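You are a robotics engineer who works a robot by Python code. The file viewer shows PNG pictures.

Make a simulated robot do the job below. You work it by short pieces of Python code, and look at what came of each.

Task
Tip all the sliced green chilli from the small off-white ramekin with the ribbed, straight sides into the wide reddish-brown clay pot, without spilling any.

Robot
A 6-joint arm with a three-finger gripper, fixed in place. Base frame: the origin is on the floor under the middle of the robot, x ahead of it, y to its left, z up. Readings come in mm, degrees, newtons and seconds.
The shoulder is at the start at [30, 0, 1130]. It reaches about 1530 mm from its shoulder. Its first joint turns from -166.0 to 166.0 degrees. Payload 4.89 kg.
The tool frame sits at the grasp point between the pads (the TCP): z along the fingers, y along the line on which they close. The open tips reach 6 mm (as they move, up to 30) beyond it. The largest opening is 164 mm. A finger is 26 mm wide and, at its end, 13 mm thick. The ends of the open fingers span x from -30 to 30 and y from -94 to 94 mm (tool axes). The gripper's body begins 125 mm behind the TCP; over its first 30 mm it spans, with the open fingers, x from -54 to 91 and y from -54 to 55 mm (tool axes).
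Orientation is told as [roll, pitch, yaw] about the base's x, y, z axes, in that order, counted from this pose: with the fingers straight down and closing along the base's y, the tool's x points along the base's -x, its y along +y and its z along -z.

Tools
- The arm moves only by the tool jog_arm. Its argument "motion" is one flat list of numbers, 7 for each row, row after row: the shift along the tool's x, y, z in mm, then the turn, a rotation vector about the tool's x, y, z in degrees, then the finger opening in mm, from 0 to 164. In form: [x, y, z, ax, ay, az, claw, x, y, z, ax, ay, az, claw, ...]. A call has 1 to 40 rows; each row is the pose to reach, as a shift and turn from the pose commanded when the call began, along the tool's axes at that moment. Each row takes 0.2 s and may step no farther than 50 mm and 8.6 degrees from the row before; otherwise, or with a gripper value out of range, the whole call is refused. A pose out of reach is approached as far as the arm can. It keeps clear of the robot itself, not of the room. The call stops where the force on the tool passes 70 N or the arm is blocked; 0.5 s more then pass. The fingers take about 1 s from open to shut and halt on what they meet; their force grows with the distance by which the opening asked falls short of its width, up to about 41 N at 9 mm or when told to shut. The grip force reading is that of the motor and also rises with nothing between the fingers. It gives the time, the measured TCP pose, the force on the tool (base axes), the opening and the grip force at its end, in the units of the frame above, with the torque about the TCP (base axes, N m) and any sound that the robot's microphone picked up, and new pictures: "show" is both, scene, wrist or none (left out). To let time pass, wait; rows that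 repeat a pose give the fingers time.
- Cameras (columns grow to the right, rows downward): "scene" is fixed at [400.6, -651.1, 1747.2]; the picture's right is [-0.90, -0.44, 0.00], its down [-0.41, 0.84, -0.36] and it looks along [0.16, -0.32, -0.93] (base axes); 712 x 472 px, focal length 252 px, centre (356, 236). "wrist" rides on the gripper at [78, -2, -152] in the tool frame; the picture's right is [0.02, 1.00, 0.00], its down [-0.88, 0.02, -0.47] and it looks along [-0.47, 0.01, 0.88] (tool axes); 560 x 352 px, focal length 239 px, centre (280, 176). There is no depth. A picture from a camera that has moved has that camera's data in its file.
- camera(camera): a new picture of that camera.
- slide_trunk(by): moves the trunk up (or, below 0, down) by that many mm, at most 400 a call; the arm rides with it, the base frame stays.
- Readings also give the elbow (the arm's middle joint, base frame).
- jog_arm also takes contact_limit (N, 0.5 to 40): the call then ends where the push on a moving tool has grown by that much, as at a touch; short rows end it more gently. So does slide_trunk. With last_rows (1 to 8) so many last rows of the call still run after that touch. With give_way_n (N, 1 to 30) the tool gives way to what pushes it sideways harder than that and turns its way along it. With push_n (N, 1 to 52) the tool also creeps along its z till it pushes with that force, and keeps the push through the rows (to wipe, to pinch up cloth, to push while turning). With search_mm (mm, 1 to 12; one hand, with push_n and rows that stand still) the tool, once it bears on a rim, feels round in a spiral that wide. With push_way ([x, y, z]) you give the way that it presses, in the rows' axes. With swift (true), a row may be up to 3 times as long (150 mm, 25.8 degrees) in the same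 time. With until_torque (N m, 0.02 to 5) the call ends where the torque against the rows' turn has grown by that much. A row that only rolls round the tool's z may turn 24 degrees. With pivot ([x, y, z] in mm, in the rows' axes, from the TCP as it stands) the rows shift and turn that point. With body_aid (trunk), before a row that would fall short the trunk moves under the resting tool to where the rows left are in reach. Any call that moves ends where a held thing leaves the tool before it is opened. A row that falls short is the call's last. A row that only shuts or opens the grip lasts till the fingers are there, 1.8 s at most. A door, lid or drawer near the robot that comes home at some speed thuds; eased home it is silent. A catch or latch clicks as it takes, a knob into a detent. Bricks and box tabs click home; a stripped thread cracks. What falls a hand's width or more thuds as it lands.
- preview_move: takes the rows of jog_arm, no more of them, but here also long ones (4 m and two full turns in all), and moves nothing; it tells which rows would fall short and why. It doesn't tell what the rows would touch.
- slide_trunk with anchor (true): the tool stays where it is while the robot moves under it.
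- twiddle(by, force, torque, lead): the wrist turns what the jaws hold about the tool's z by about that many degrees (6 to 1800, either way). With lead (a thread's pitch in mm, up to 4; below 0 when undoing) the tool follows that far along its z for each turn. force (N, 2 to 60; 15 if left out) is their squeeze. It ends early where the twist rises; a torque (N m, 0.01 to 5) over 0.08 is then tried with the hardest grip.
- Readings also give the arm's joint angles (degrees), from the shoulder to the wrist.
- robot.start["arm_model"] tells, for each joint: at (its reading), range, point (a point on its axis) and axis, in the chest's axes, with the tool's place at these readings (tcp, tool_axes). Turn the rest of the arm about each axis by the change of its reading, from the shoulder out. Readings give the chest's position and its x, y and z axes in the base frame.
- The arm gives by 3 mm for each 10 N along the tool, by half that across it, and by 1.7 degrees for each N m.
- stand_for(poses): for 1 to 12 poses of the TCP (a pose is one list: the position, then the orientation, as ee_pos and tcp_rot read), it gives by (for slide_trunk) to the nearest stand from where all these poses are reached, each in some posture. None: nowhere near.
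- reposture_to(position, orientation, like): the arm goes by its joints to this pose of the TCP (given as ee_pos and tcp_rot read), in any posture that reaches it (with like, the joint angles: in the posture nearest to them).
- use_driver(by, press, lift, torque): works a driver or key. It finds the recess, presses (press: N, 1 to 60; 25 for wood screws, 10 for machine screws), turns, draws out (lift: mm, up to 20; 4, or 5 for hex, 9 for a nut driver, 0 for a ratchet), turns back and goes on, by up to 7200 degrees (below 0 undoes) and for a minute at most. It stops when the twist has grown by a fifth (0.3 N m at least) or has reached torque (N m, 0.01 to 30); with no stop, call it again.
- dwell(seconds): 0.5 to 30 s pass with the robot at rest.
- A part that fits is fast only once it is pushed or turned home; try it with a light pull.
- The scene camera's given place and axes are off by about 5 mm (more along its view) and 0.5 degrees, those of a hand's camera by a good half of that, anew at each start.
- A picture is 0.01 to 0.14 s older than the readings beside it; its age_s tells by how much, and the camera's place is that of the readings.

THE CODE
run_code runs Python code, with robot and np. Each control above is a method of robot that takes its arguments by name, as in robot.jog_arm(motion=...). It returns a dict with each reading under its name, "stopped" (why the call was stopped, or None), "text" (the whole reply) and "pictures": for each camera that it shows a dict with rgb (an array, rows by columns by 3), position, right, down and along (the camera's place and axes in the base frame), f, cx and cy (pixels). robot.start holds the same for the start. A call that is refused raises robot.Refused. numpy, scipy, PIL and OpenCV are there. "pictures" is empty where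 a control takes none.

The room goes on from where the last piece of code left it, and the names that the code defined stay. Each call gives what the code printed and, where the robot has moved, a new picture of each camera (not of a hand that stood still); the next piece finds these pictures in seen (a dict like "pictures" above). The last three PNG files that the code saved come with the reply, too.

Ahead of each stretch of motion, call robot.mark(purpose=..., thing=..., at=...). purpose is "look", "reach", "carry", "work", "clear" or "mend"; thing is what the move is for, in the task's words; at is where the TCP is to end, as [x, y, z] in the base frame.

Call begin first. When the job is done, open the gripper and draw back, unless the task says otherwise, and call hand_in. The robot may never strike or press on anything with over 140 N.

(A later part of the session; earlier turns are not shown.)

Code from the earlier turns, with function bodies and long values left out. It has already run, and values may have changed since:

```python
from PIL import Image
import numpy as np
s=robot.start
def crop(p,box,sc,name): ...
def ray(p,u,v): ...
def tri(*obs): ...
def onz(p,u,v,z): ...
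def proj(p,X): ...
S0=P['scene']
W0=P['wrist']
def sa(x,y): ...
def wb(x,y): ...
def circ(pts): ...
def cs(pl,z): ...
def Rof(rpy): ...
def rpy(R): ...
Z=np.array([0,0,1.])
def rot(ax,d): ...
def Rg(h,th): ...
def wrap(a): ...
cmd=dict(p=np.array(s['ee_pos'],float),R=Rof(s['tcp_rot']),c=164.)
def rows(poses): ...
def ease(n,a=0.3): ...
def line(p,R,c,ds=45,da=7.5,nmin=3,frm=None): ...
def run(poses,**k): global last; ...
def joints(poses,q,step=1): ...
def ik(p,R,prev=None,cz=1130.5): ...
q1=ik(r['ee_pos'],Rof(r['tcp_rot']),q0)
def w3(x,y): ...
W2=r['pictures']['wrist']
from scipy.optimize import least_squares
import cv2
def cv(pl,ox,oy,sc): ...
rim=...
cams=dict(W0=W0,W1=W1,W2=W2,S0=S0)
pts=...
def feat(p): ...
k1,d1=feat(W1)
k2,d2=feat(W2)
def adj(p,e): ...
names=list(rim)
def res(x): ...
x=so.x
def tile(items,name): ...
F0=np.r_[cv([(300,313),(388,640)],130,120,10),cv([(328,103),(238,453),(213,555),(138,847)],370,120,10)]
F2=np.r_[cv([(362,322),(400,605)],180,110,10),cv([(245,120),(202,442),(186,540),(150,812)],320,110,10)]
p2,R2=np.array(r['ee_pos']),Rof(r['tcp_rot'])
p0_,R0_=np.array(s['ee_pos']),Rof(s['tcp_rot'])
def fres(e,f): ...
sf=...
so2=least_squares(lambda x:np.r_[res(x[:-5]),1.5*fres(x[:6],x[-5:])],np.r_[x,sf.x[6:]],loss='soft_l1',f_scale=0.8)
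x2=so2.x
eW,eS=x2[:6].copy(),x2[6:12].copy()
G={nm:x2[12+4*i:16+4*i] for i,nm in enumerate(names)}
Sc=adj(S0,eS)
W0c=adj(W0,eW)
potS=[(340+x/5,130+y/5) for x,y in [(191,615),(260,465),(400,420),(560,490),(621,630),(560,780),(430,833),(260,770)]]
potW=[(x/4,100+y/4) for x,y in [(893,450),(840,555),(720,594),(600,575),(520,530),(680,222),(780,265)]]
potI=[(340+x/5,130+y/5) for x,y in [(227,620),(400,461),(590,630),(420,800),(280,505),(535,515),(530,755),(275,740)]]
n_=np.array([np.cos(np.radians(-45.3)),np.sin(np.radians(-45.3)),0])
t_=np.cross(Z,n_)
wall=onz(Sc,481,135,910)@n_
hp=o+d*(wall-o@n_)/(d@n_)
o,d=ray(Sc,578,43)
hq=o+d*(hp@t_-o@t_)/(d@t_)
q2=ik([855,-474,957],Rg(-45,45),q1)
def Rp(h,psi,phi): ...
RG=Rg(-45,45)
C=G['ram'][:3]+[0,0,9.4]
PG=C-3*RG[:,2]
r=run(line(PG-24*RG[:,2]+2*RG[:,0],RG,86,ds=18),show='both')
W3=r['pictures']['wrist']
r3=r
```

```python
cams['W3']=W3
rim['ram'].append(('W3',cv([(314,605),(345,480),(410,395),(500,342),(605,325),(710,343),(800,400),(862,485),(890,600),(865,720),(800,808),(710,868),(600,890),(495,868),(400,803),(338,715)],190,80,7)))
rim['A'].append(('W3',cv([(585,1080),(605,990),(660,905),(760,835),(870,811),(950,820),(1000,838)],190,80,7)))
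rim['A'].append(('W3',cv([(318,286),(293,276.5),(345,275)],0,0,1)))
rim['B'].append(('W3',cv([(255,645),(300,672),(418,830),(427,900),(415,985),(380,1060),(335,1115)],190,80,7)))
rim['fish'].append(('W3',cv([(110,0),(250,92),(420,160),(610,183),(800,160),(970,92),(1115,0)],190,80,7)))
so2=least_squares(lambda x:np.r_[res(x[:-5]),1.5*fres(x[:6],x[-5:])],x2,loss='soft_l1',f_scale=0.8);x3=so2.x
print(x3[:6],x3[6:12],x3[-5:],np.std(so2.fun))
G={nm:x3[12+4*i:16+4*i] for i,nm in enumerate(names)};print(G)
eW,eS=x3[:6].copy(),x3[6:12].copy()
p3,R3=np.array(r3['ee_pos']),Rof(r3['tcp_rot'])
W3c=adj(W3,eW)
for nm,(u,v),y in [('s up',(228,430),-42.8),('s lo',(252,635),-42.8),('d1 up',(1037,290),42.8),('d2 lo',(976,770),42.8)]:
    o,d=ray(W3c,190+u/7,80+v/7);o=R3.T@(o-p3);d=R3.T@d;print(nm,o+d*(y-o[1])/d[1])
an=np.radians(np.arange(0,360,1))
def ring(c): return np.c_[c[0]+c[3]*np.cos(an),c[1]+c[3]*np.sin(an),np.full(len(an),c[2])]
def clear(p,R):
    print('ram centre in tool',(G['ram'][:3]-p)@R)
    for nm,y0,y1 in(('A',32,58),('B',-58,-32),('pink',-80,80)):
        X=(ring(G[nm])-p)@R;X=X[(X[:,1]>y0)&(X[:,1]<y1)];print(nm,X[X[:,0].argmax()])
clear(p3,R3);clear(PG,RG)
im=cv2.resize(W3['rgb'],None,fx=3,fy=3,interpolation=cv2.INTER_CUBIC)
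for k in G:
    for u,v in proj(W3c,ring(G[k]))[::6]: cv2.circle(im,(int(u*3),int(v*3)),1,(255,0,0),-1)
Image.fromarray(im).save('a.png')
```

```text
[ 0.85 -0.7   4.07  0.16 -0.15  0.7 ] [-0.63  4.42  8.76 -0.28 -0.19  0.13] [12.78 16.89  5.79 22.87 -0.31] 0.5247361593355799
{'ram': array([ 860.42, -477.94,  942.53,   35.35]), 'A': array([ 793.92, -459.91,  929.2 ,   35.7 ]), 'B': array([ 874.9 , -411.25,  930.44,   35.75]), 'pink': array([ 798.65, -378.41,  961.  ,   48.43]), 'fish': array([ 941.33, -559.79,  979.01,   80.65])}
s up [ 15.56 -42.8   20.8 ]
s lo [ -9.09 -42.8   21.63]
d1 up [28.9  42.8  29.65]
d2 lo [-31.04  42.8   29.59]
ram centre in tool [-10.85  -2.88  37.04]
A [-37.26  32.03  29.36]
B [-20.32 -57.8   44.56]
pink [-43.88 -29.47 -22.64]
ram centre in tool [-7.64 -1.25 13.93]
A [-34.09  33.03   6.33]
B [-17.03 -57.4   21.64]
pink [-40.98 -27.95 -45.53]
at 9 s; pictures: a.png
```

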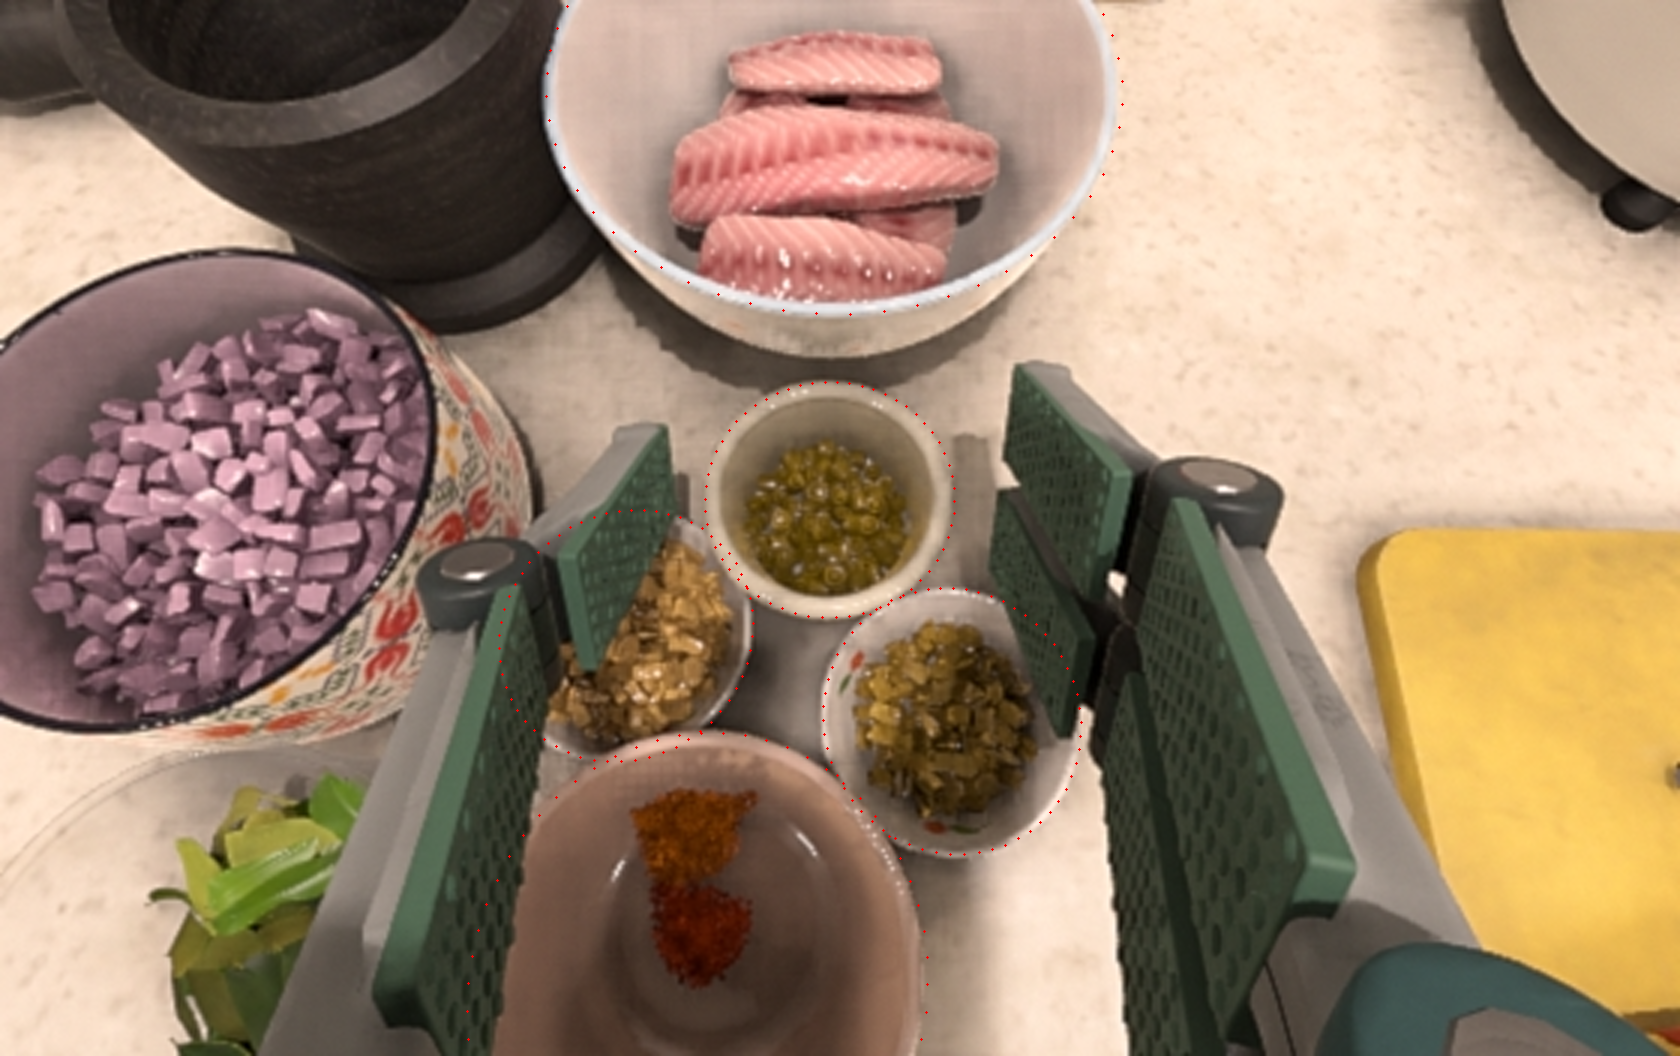

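```python
F3=cv([(228,430),(252,635),(1037,290),(1007,512),(997,583),(976,770)],190,80,7)
wk=['W0','W1','W2','W3']
k3,d3=feat(W3);pts2=[o for o in pts[:35]];n=0
for (ca,ka,da),(cb,kb,db) in((('W2',k2,d2),('W3',k3,d3)),(('W1',k1,d1),('W3',k3,d3)),(('W1',k1,d1),('W2',k2,d2))):
    L=[]
    for m,m2 in cv2.BFMatcher().knnMatch(da,db,k=2):
        a,b=ka[m.queryIdx],kb[m.trainIdx]
        if m.distance<0.6*m2.distance and np.linalg.norm(a-b)>12:
            X,e=tri((cams[ca],*a),(cams[cb],*b))
            if e[0]<2 and 895<X[2]<1000 and all(np.linalg.norm(a-np.array(o[0][1:]))>18 for o in L): L.append([(ca,*a),(cb,*b)])
    print(len(L));pts2+=L
def und(p,uv,k):
    d=(np.atleast_2d(uv)-[p['cx'],p['cy']])/p['f'];return d*(1+k[0]+k[1]*(d**2).sum(1,keepdims=True))*p['f']+[p['cx'],p['cy']]
def res2(x,kw):
    e=x[:6];pe=x[32:56].reshape(4,6);w,sp,z0,z2,dy,z3=x[56:62];kW=x[62:64];kS=x[64:66]
    C={k:adj(adj(cams[k],e),pe[i]) for i,k in enumerate(wk)};C['S0']=adj(S0,x[6:12])
    out=[x[:12]/np.array([2,2,3,.25,.25,.25,4,4,7,.45,.45,.45])*0.5,(pe/np.array([.7,.7,.7,.15,.15,.15])*0.5).ravel(),x[62:66]/kw*0.5,[(w-12.7),(sp-17),(z0-5.5)/3,dy/1.5,(z3-z2-1.3)]]
    for cam,p,R,F,y,z in((W0,p0_,R0_,F0,81.85+dy,z0),(W2,p2,R2,F2,47.8+dy,z2),(W3,p3,R3,F3,43.15+dy,z3)):
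        X=np.array([[w,-y,z],[-w,-y,z],[sp+w,y,z],[sp-w,y,z],[-sp+w,y,z],[-sp-w,y,z]])
        out.append(1.5*(proj(adj(cam,e),p+X@R.T)-und(cam,F,kW)).ravel())
    for i,nm in enumerate(names):
        c=x[12+4*i:16+4*i]
        for cn,pl in rim[nm]:
            p=C[cn];pl=und(p,pl,kS if cn=='S0' else kW);D=p['along']+np.outer((pl[:,0]-p['cx'])/p['f'],p['right'])+np.outer((pl[:,1]-p['cy'])/p['f'],p['down'])
            t=(c[2]-p['position'][2])/D[:,2];X=p['position']+D*t[:,None]
            out.append((np.linalg.norm(X[:,:2]-c[:2],axis=1)-c[3])*p['f']/t-0.3)
    for i,o in enumerate(pts2):
        X=x[66+3*i:69+3*i]
        for c,u,v in o: out.append((proj(C[c],X)-und(C[c],[u,v],kS if c=='S0' else kW))[0])
    return np.concatenate(out)
xi=np.r_[x3[:32],np.zeros(24),x3[-5:],24,np.zeros(4),np.concatenate([tri(*[(cams[c],u,v) for c,u,v in o])[0] for o in pts2])]
for kw in(1e-4,0.02):
    so=least_squares(res2,xi,args=(kw,),loss='soft_l1',f_scale=0.8,max_nfev=25,x_scale='jac');y=so.x
    print(y[:6],y[6:12],y[56:62],y[62:66]*100,so.cost);print(y[32:56].reshape(4,6))
    Ca=adj(W3,y[:6]);Cb=adj(Ca,y[50:56]);Ba=np.c_[Ca['right'],Ca['down'],Ca['along']];Bb=np.c_[Cb['right'],Cb['down'],Cb['along']]
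    G={nm:np.r_[Ca['position']+Ba@Bb.T@(y[12+4*i:15+4*i]-Cb['position']),y[15+4*i]] for i,nm in enumerate(names)};print(G)
    clear(p3,R3);clear(PG,RG);print(np.sort(y[66:].reshape(-1,3)[:,2])[:25])
```

```text
48
24
32
[ 1.29 -0.39  3.5  -0.01 -0.16  0.45] [ 0.72  3.89  8.03 -0.31 -0.22 -0.01] [12.66 16.86  4.38 21.28 -0.41 25.58] [-0. -0. -0.  0.] 47.5615352798834
[[-0.12 -0.05  0.09  0.25 -0.06  0.12]
 [ 0.3  -0.31 -0.4  -0.03  0.04 -0.  ]
 [-1.01 -0.02  0.41 -0.1  -0.08 -0.09]
 [ 0.19  0.27 -0.21 -0.14  0.04  0.03]]
{'ram': array([ 860.12, -477.39,  941.56,   35.44]), 'A': array([ 793.34, -459.48,  928.28,   35.75]), 'B': array([ 874.44, -410.11,  929.  ,   36.09]), 'pink': array([ 798.45, -377.12,  959.29,   48.77]), 'fish': array([ 942.27, -559.09,  977.66,   80.73])}
ram centre in tool [-11.95  -3.06  37.3 ]
A [-38.37  32.14  29.55]
B [-21.93 -57.63  44.98]
pink [-45.6  -30.25 -21.94]
ram centre in tool [-8.74 -1.43 14.2 ]
A [-35.2   33.13   6.53]
B [-18.6  -57.87  22.1 ]
pink [-42.7  -28.72 -44.82]
[847.22 897.61 897.61 898.14 898.14 902.71 902.9  903.53 903.56 904.   904.02 904.06 904.31 904.41 904.68 904.72 904.77 905.08 905.14 905.41 905.43 905.84
 905.96 906.07 906.09]
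[ 1.06 -1.06 -0.2  -0.22 -0.09  0.45] [-1.35  4.21  4.4  -0.55 -0.55 -0.02] [12.62 16.82  4.48 21.09 -0.69 25.36] [-2.31 -1.   -2.01 -0.6 ] 44.68039357979219
[[ 0.05  0.15 -0.12 -0.1   0.11  0.13]
 [ 0.01 -0.46 -1.25  0.08 -0.06  0.02]
 [-0.56  0.05  0.71 -0.04 -0.06 -0.1 ]
 [ 0.73  0.46  0.32 -0.12  0.06  0.01]]
{'ram': array([ 859.59, -476.94,  942.92,   34.92]), 'A': array([ 793.74, -459.25,  930.06,   35.24]), 'B': array([ 873.74, -410.68,  930.4 ,   35.53]), 'pink': array([ 798.78, -377.92,  960.42,   48.19]), 'fish': array([ 940.37, -557.3 ,  978.  ,   78.98])}
ram centre in tool [-11.48  -2.99  35.86]
A [-37.39  32.3   28.  ]
B [-21.36 -57.39  43.57]
pink [-44.63 -29.91 -22.58]
ram centre in tool [-8.27 -1.36 12.75]
A [-34.22  32.69   4.99]
B [-18.06 -57.6   20.67]
pink [-41.73 -28.38 -45.47]
[847.86 894.57 894.57 895.11 895.11 897.61 897.75 899.38 899.46 900.   900.06 900.26 900.49 900.5  900.58 901.35 901.58 902.1  902.46 903.01 903.07 903.25
 903.57 903.94 903.95]
at 9 s; pictures: none, as the robot has not moved
```

```python
PG=cmd['p']+RG@np.array([-5.0,-2.8,25.5])
r=run(line(PG,RG,84,ds=8),show='both',contact_limit=3);W4=r['pictures']['wrist'];r4=r
clear(np.array(r['ee_pos']),Rof(r['tcp_rot']))
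crop(W4,(190,80,370,240),7,'b.png')
```

```text
time_s: 10.9
ee_pos: [858.2, -474.4, 954.9]
tcp_rot: [0.1, 45.3, 135.0]
wrist_force: [0.1, 0.5, -0.2]
wrist_torque: [-0.01, 0.0, 0.02]
opening: 83.1
grip_force: 0.0
joint angles: [25.5, 35.2, 0.0, 145.4, -18.6, 48.1, -153.3]
elbow: [336.5, -147.6, 1613.7]
joints allow a turn about the tool's z of: [320.0, -20.0]
trunk travel left (down, up): [-177.0, 213.0]
chest position: [-0.3, -0.6, 1130.5]
chest axes: [[1.0, 0.0, 0.0], [0.0, 1.0, 0.0], [0.0, 0.0, 1.0]]
cmd [ 857.62 -472.94  954.6 ] [  0.  45. 135.]
ram centre in tool [-6.56  0.8  10.41]
A [-32.46  34.86   2.57]
B [-16.38 -56.08  18.18]
pink [-39.71 -26.12 -48.03]
at 11 s; pictures: scene, wrist, b.png
```

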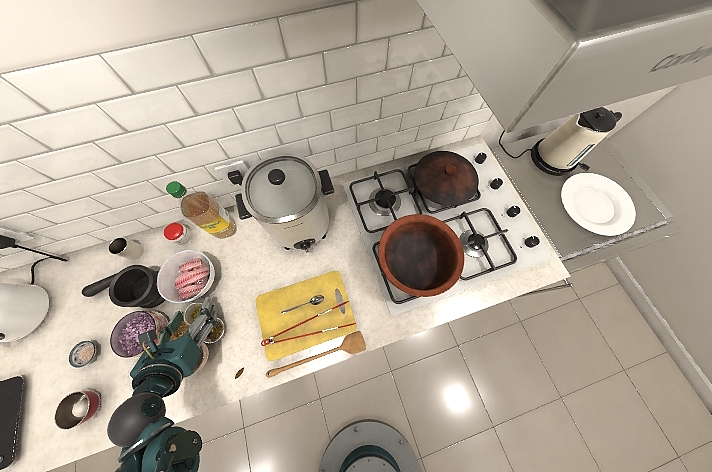

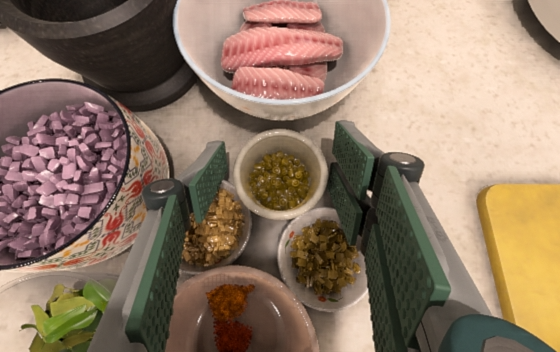

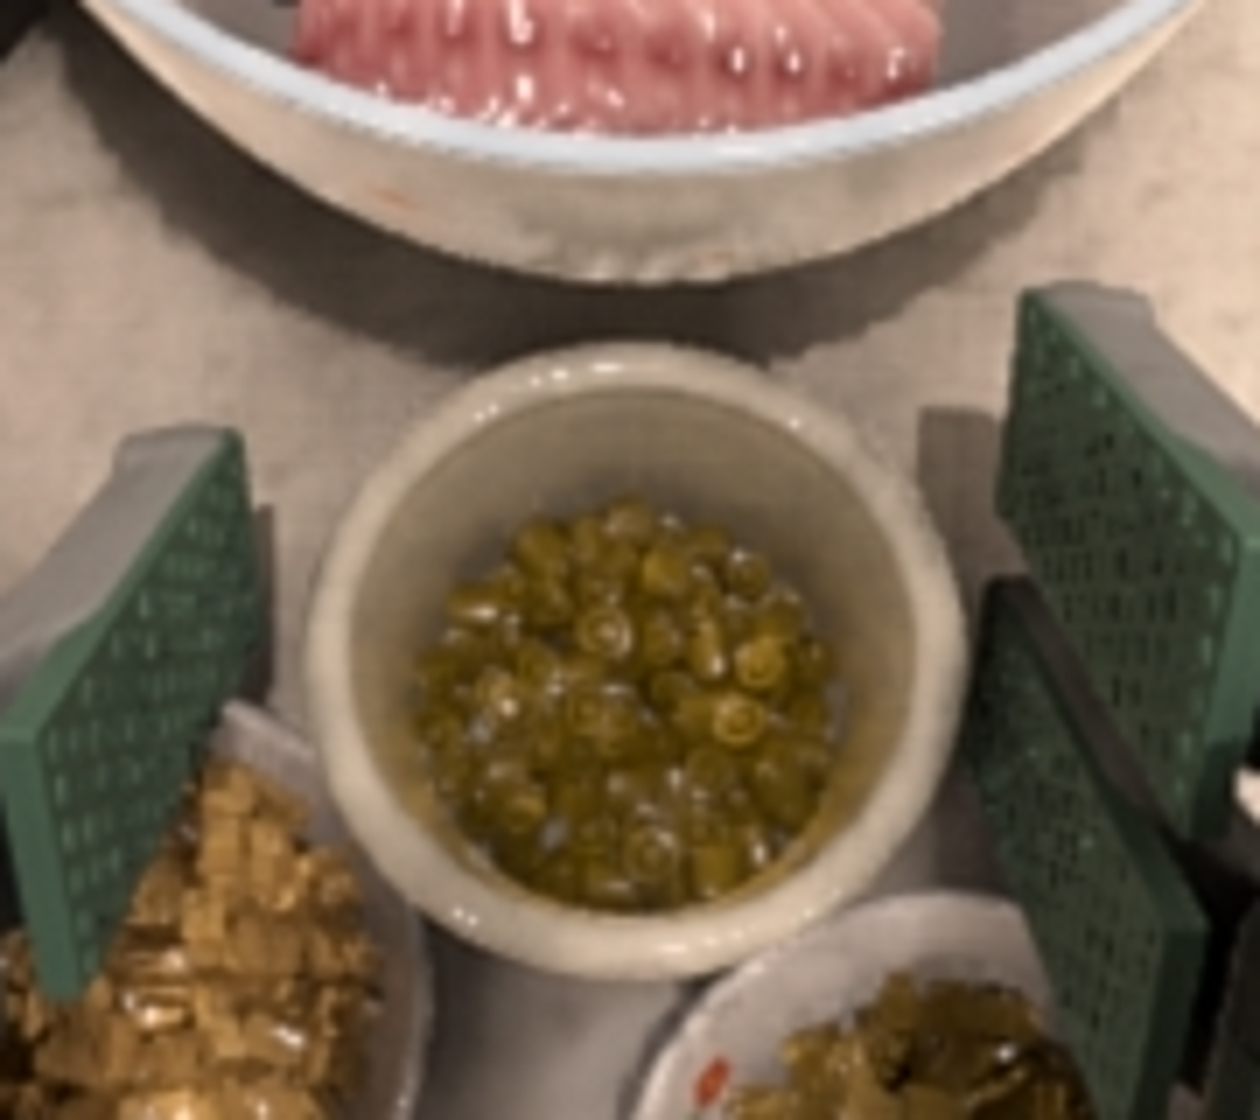

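```python
r=run([(PG,RG,c) for c in (76,71,66,61,61)],show='both');W5=r['pictures']['wrist'];r5=r
crop(W5,(190,80,370,240),7,'b.png')
```

```text
time_s: 12.7
ee_pos: [858.1, -474.4, 955.1]
tcp_rot: [0.2, 45.3, 135.1]
wrist_force: [-0.3, 0.1, 0.2]
mean force: [-0.03, 0.13, 0.36]
wrist_torque: [0.01, -0.03, 0.0]
opening: 69.0
grip_force: 24.6
joint angles: [25.5, 35.2, 0.0, 145.4, -18.7, 48.1, -153.3]
elbow: [336.5, -147.6, 1613.7]
joints allow a turn about the tool's z of: [320.0, -20.0]
trunk travel left (down, up): [-177.0, 213.0]
chest position: [-0.3, -0.6, 1130.5]
chest axes: [[1.0, 0.0, 0.0], [0.0, 1.0, 0.0], [0.0, 0.0, 1.0]]
cmd [ 857.62 -472.94  954.6 ] [  0.  45. 135.]
at 13 s; pictures: scene, wrist, b.png
```

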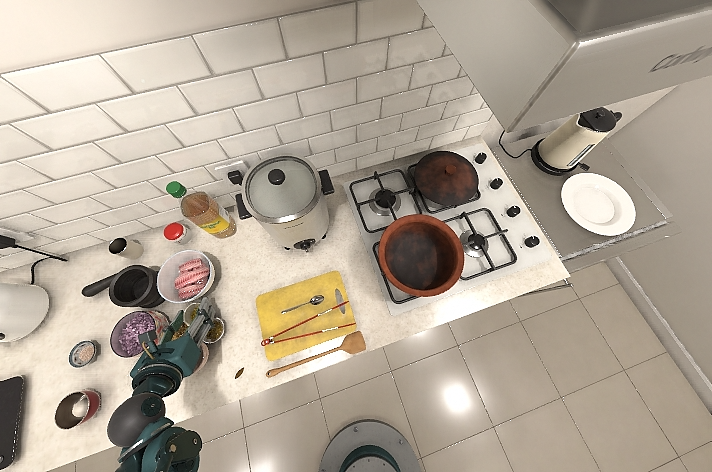

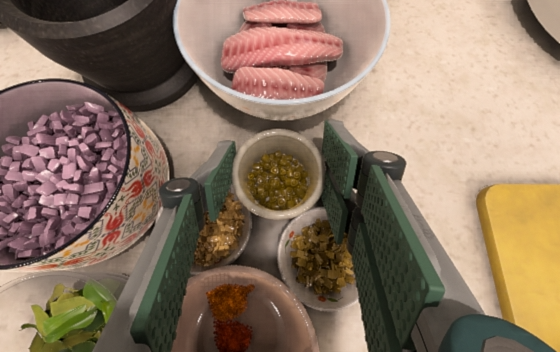

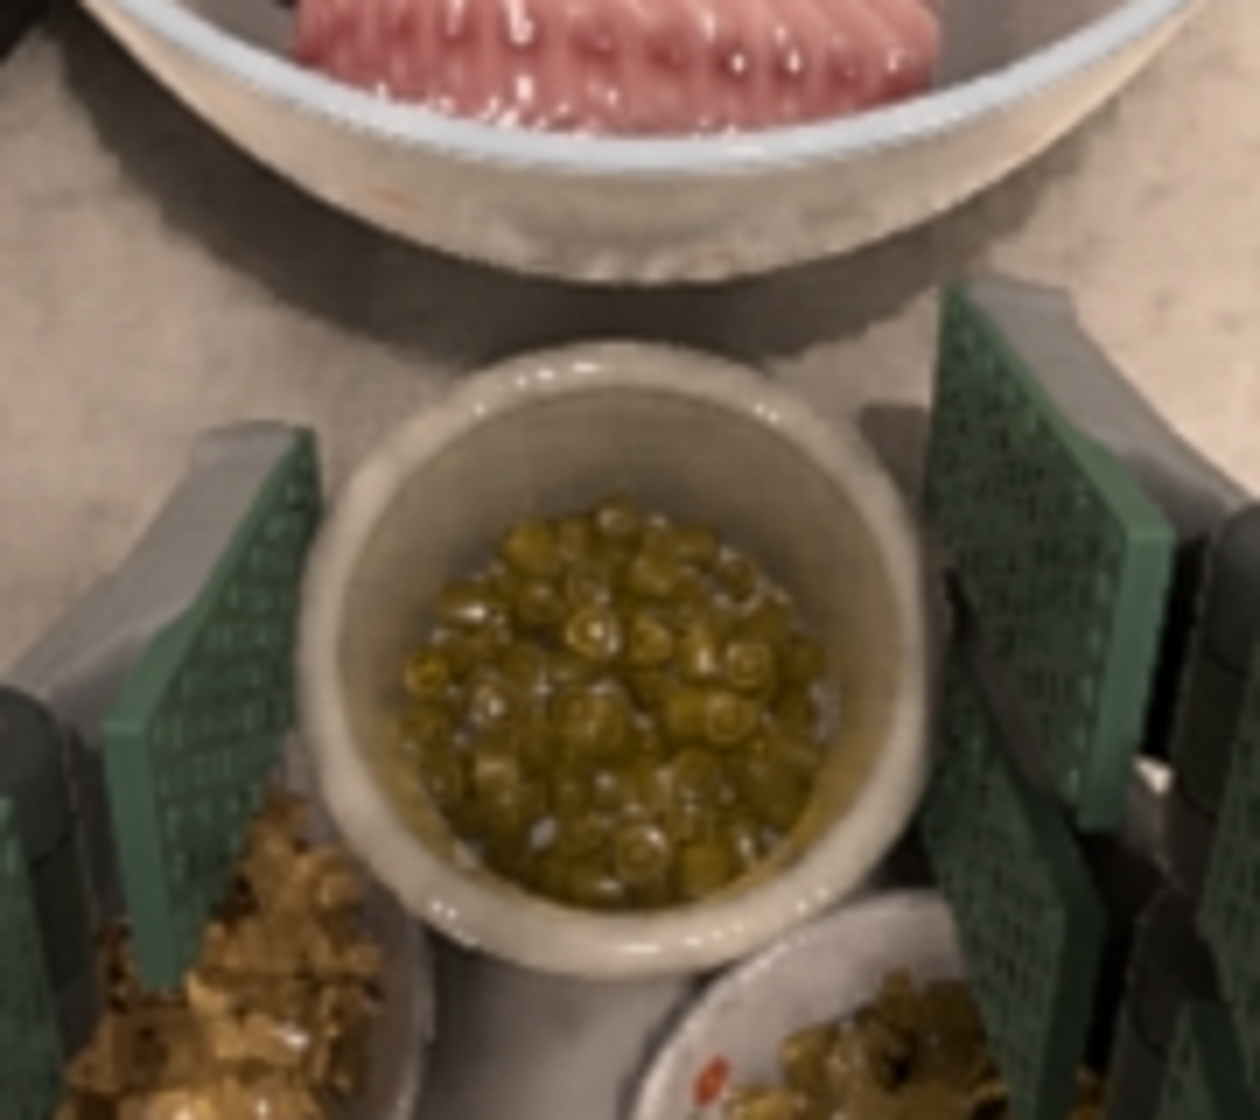

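```python
aF=Rg(-45,0)[:,0];aR=Rg(-45,0)[:,1]
robot.mark(purpose="carry",thing="ramekin of sliced green chilli, to the clay pot",at=[365,-900,1135])
LIFT=[(2,0),(6,0),(12,0.5),(18,1),(24,1.8),(29,3.5),(34,6.5),(42,10),(53,14),(66,17),(77,19),(82,20)]
r=run([(PG+Z*h-aF*b+aR*min(1,h/12)*0.7,RG,57) for h,b in LIFT],show='both');W6=r['pictures']['wrist'];r6=r
crop(W6,(190,80,370,240),7,'b.png')
crop(r['pictures']['scene'],(120,260,260,400),7,'a.png')
```

```text
time_s: 15.3
ee_pos: [842.9, -459.9, 1033.8]
tcp_rot: [0.1, 45.1, 135.0]
wrist_force: [0.1, -0.4, -0.3]
wrist_torque: [0.02, 0.02, 0.03]
opening: 69.0
grip_force: 39.9
joint angles: [25.1, 27.5, 0.0, 138.8, -19.0, 48.3, -152.8]
elbow: [275.8, -118.0, 1655.5]
joints allow a turn about the tool's z of: [320.0, -20.0]
trunk travel left (down, up): [-177.0, 213.0]
chest position: [-0.4, -0.5, 1130.5]
chest axes: [[1.0, 0.0, 0.0001], [0.0, 1.0, -0.0001], [-0.0001, 0.0001, 1.0]]
cmd [ 842.98 -459.29 1036.6 ] [  0.  45. 135.]
at 15 s; pictures: scene, wrist, b.png, a.png
```

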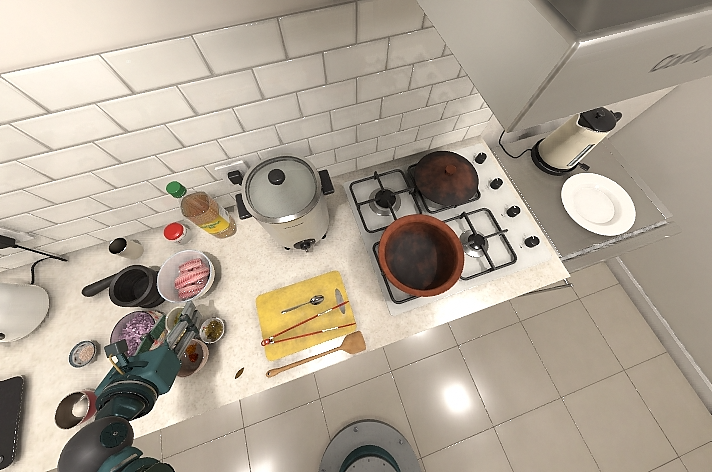

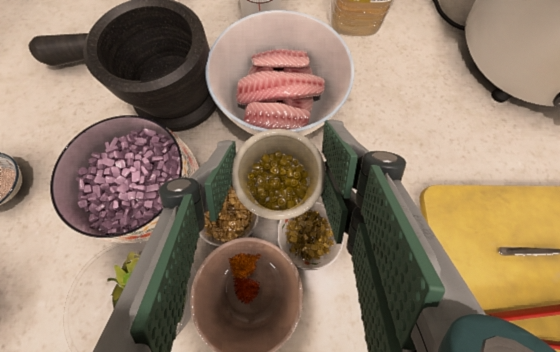

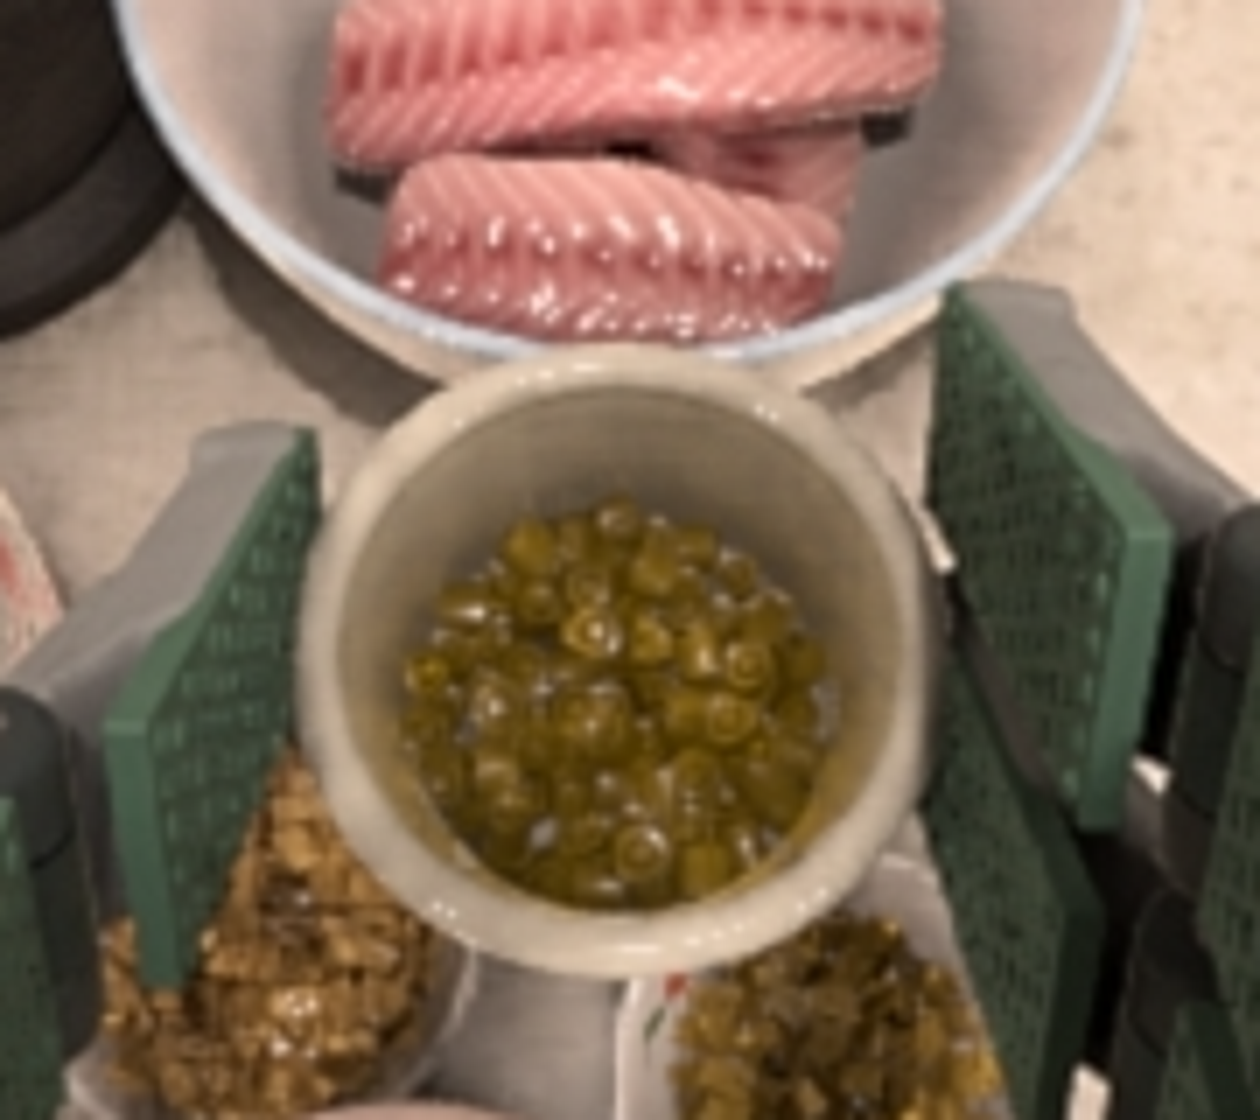

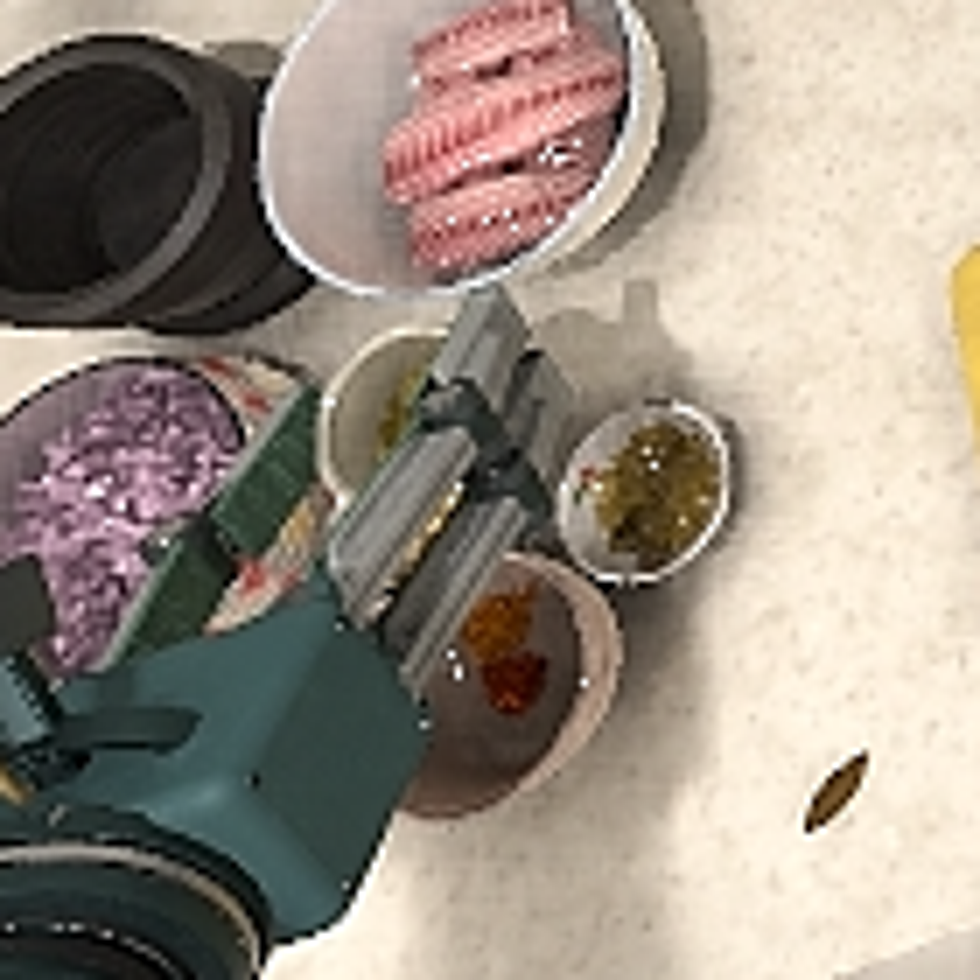

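```python
POT=np.array([327,-913,1050.]);HH,PSI=-135,-18
cT=np.array([-6.5,0,10.5])
bW=np.array([np.cos(np.radians(HH+PSI)),np.sin(np.radians(HH+PSI)),0])
lipT=cT+33*Rg(HH,45).T@bW
from scipy.interpolate import PchipInterpolator as PI
fz=PI([0,30,60,95,115,130,145],[80,55,22,15,25,42,65]);fb=PI([0,60,100,145],[-15,-20,-16,0])
def pour(phi):
    R=Rp(HH,PSI,phi);return (POT+Z*float(fz(phi))+bW*float(fb(phi))-R@lipT,R,57)
def box(a,b,c): return np.array(np.meshgrid(np.linspace(*a,9),np.linspace(*b,9),np.linspace(*c,9))).reshape(3,-1).T
hand=np.r_[box((-31,31),(-55,55),(-45,28)),box((-34,34),(-78,78),(-125,-45)),box((-56,95),(-70,70),(-230,-125)),box((60,105),(-45,45),(-185,-130)),box((-60,60),(-60,60),(-350,-230))]
q=ik(*pour(0)[:2],q2)
for f in range(0,146,12):
    p,R,_=pour(f);X=p+hand@R.T;rr=np.linalg.norm(X[:,:2]-POT[:2],axis=1)
    d=np.hypot(np.maximum(0,np.abs(rr-112)-13),np.maximum(0,X[:,2]-1052));q=ik(p,R,q)
    print(f,p.round(),'pot gap',d.min().round(),'low',X[:,2].min().round(),'high',X[X[:,2].argmax()].round(),q.round())
pa=cmd['p'].copy();pb=pour(0)[0]
def carry(u):
    p=pa+(pb-pa)*u-n_*30*np.sin(np.pi*u);p[2]=pa[2]+(pb[2]-pa[2])*(1-(1-u)**2.5)
    return (p,Rg(-45+(HH+45)*u,45),57)
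CA=[carry(u) for u in ease(24)]
print(robot.preview_move(motion=rows(CA+[pour(f) for f in range(10,146,10)]))['text'])
robot.mark(purpose="carry",thing="ramekin of sliced green chilli, to the clay pot",at=[float(v) for v in pb])
r=run(CA,show='both');W7=r['pictures']['wrist'];r7=r
crop(W7,(0,0,560,352),3,'b.png')
```

```text
0 [ 372. -889. 1142.] pot gap 50.0 low 1100.0 high [ 559. -787. 1432.] [ 56.  32. 121. -44.  82. -98.]
12 [ 371. -890. 1140.] pot gap 52.0 low 1096.0 high [ 500. -817. 1468.] [  60.   30.  118.  -32.   79. -100.]
24 [ 368. -891. 1136.] pot gap 48.0 low 1092.0 high [ 434. -851. 1488.] [  63.   29.  116.  -19.   77. -103.]
36 [ 363. -894. 1129.] pot gap 41.0 low 1086.0 high [ 363. -887. 1489.] [  68.   29.  115.   -7.   77. -108.]
48 [ 358. -896. 1117.] pot gap 34.0 low 1076.0 high [ 383. -847. 1473.] [  72.   30.  116.    6.   78. -112.]
60 [ 351. -900. 1109.] pot gap 31.0 low 1061.0 high [ 309. -885. 1466.] [  76.   32.  117.   19.   81. -116.]
72 [ 344. -904. 1106.] pot gap 35.0 low 1053.0 high [ 236. -922. 1449.] [  80.   35.  118.   31.   86. -118.]
84 [ 336. -908. 1103.] pot gap 40.0 low 1046.0 high [ 167. -957. 1417.] [  83.   38.  120.   42.   91. -118.]
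96 [ 327. -912. 1099.] pot gap 25.0 low 1043.0 high [ 104. -989. 1370.] [  86.   42.  122.   53.   96. -117.]
108 [ 319. -916. 1100.] pot gap 16.0 low 1046.0 high [   50. -1017.  1317.] [  88.   46.  125.   65.  100. -114.]
120 [ 311. -920. 1104.] pot gap 10.0 low 1024.0 high [    7. -1039.  1257.] [  90.   51.  128.   76.  104. -109.]
132 [ 303. -924. 1113.] pot gap 12.0 low 1004.0 high [  -23. -1054.  1195.] [  91.   54.  130.   88.  105. -104.]
144 [ 295. -928. 1125.] pot gap 11.0 low 979.0 high [ 327. -970. 1169.] [ 91.  58. 133. 101. 105. -98.]
every row is in reach
time_s: 20.5
ee_pos: [371.9, -889.1, 1142.8]
tcp_rot: [-0.1, 45.1, 44.8]
wrist_force: [0.1, 0.2, -1.2]
wrist_torque: [0.0, 0.02, 0.02]
opening: 69.0
grip_force: 40.1
joint angles: [56.5, 32.4, 0.0, 120.6, -44.5, 82.0, -98.0]
elbow: [205.5, -264.9, 1635.6]
joints allow a turn about the tool's z of: [270.0, -70.0]
trunk travel left (down, up): [-177.0, 213.0]
chest position: [-0.2, -0.7, 1130.5]
chest axes: [[1.0, -0.0001, -0.0001], [0.0001, 1.0, 0.0001], [0.0001, -0.0001, 1.0]]
cmd [ 371.77 -889.21 1142.02] [ 0. 45. 45.]
at 20 s; pictures: scene, wrist, b.png
```

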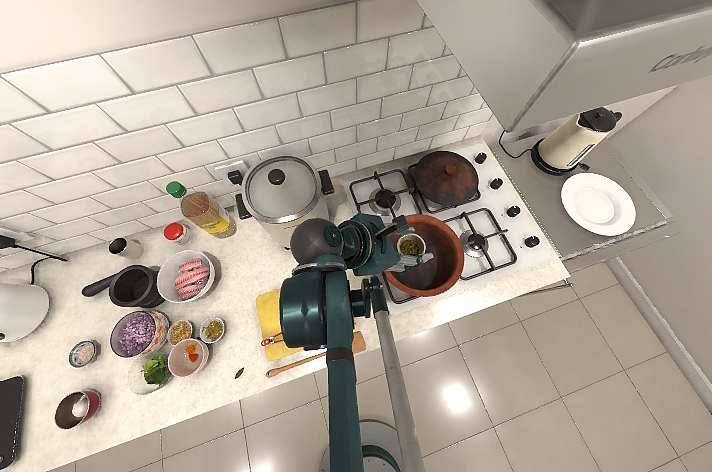

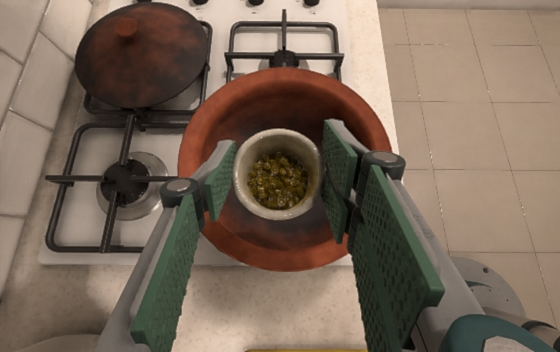

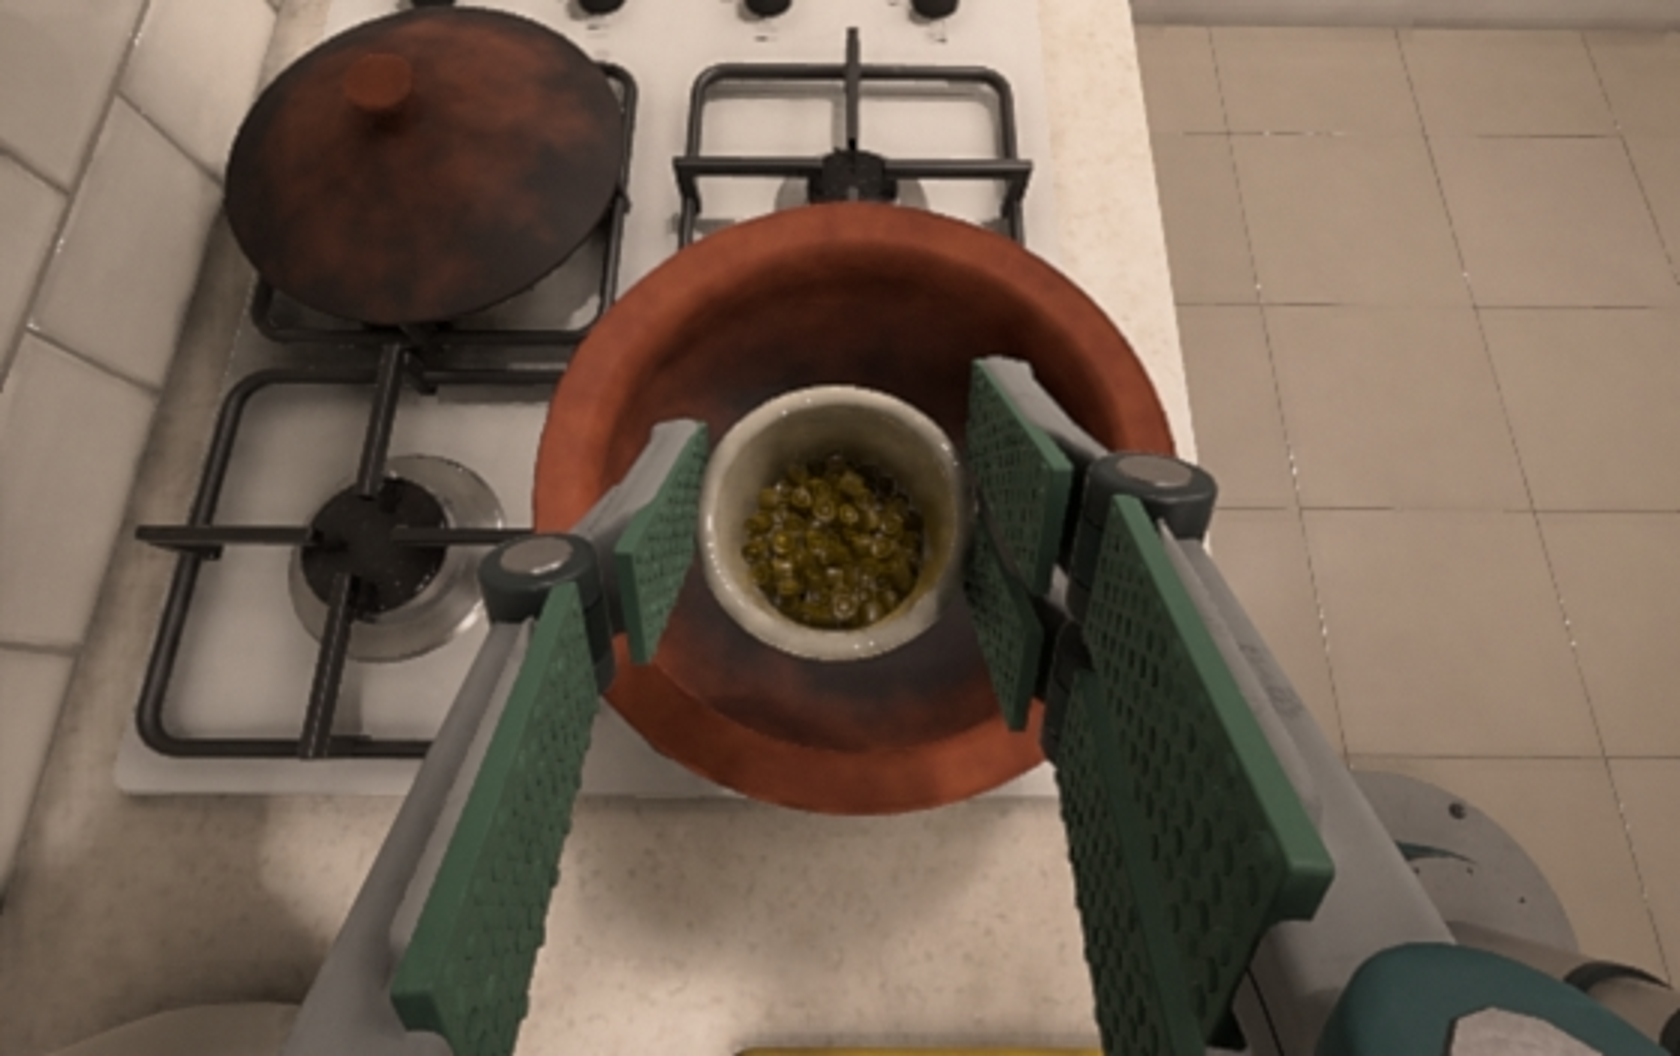

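```python
eW=np.array([1.29,-0.39,3.5,-0.01,-0.16,0.45]);eS=np.array([0.72,3.89,8.03,-0.31,-0.22,-0.01])
W7c=adj(W7,eW);Sc=adj(S0,eS);W0c=adj(W0,eW+[0,0,0,.25,-.06,.12])
p7=cv([(532,500),(565,375),(660,262),(850,200),(1020,247),(1130,355),(1172,450),(1040,765),(960,803),(860,816),(740,795),(640,735)],0,0,3)
for z in(1030,1040,1045,1050,1060): print(z,circ([onz(Sc,u,v,z) for u,v in potS])[:2],circ([onz(W0c,u,v,z) for u,v in potW])[:2],circ([onz(W7c,u,v,z) for u,v in p7])[:2])
for f in range(0,146,12):
    p,R,_=pour(f);w=p-297*R[:,2];print(f,round(w@n_),round(w@t_),round(w[2]))
crop(r7['pictures']['scene'],(270,170,480,350),6,'a.png')
```

```text
1030 (array([ 324.9, -924.2]), np.float64(125.5)) (array([ 342.5, -929.3]), np.float64(127.6)) (array([ 326.3, -921.6]), np.float64(130.8))
1040 (array([ 325.9, -920.3]), np.float64(123.7)) (array([ 335.3, -923.6]), np.float64(124.7)) (array([ 329.3, -919.1]), np.float64(126.0))
1045 (array([ 326.4, -918.4]), np.float64(122.9)) (array([ 331.8, -920.8]), np.float64(123.3)) (array([ 330.9, -917.8]), np.float64(123.6))
1050 (array([ 327. , -916.5]), np.float64(122.0)) (array([ 328.2, -917.9]), np.float64(121.8)) (array([ 332.4, -916.5]), np.float64(121.2))
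1060 (array([ 328. , -912.6]), np.float64(120.2)) (array([ 321.1, -912.2]), np.float64(118.9)) (array([ 335.4, -914. ]), np.float64(116.4))
0 892 -151 1352
12 877 -198 1387
24 860 -253 1409
36 840 -314 1416
48 820 -378 1406
60 800 -442 1387
72 780 -503 1361
84 762 -559 1323
96 747 -608 1276
108 734 -647 1225
120 725 -675 1172
132 720 -691 1121
144 719 -695 1072
at 20 s; pictures: a.png
```

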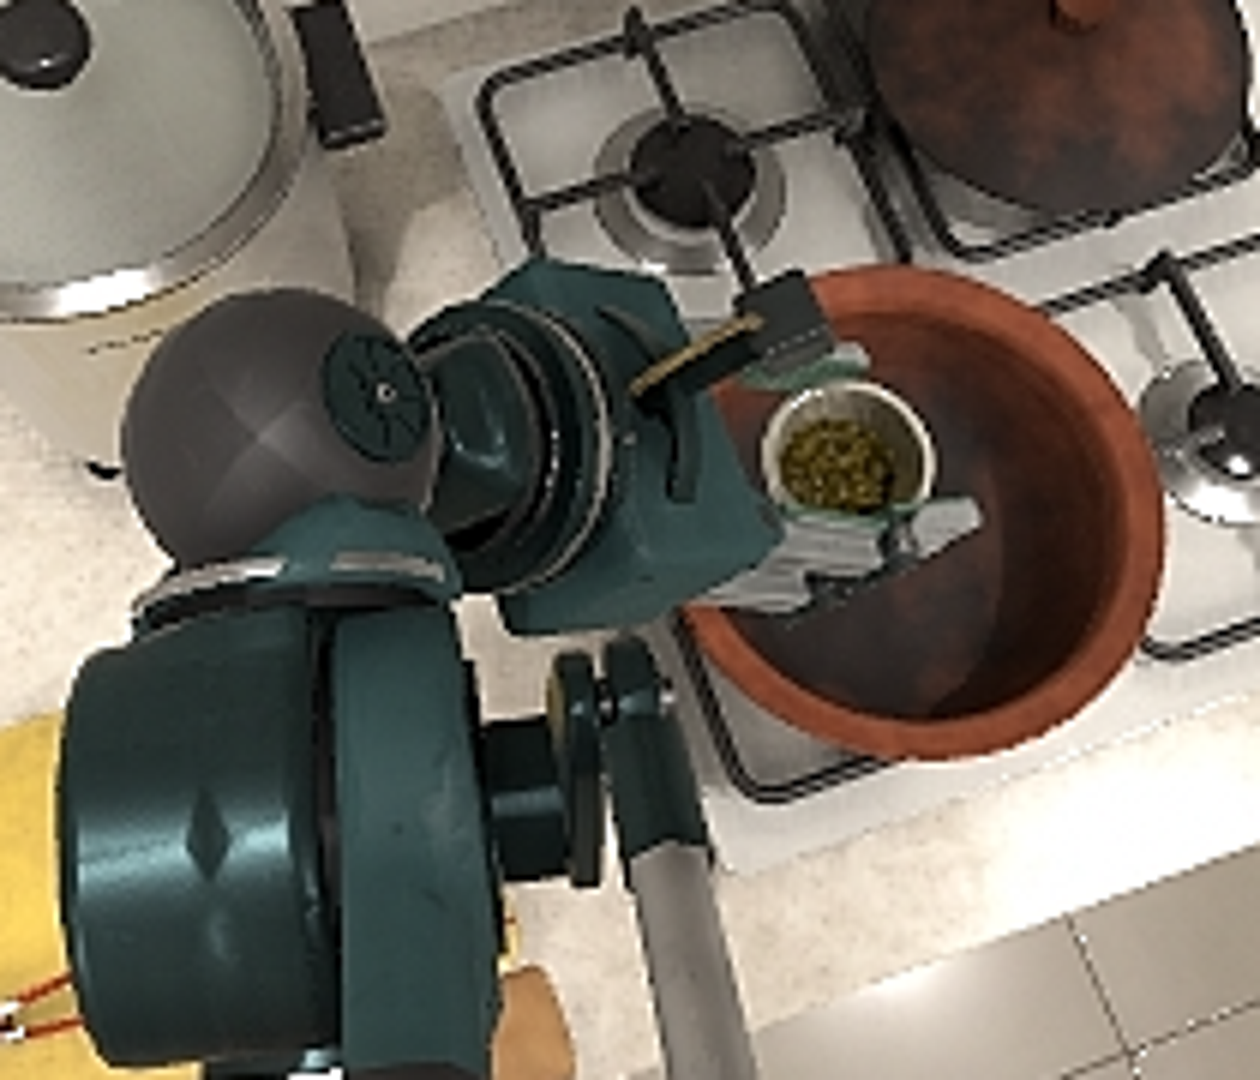

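```python
fz=PI([0,30,60,95,115,130,145],[80,52,20,16,30,47,70])
robot.mark(purpose="work",thing="tip the sliced green chilli into the clay pot",at=[float(v) for v in pour(122)[0]])
r=run([pour(f) for f in (1.5,5,10,16,22,28,34,40,45,50,54,58,62,66,70,74,78,82,86,90,94,98,102,106,110,114,118,121,122)],show='both');W8=r['pictures']['wrist'];r8=r
crop(W8,(0,0,560,352),3,'b.png')
crop(r['pictures']['scene'],(340,170,550,350),6,'a.png')
```

```text
time_s: 26.6
ee_pos: [309.1, -922.9, 1111.2]
tcp_rot: [-53.3, -70.7, 69.1]
wrist_force: [0.3, 0.4, -1.1]
wrist_torque: [-0.03, 0.05, -0.02]
opening: 69.0
grip_force: 39.9
joint angles: [90.2, 50.9, 0.0, 127.6, 78.2, 104.2, -108.6]
elbow: [28.1, -459.7, 1504.6]
joints allow a turn about the tool's z of: [280.0, -60.0]
trunk travel left (down, up): [-177.0, 213.0]
chest position: [-0.3, -0.6, 1130.6]
chest axes: [[1.0, 0.0, 0.0], [0.0, 1.0, 0.0], [0.0, 0.0, 1.0]]
cmd [ 309.65 -920.86 1111.02] [-53.26 -70.91  68.93]
at 27 s; pictures: scene, wrist, b.png, a.png
```

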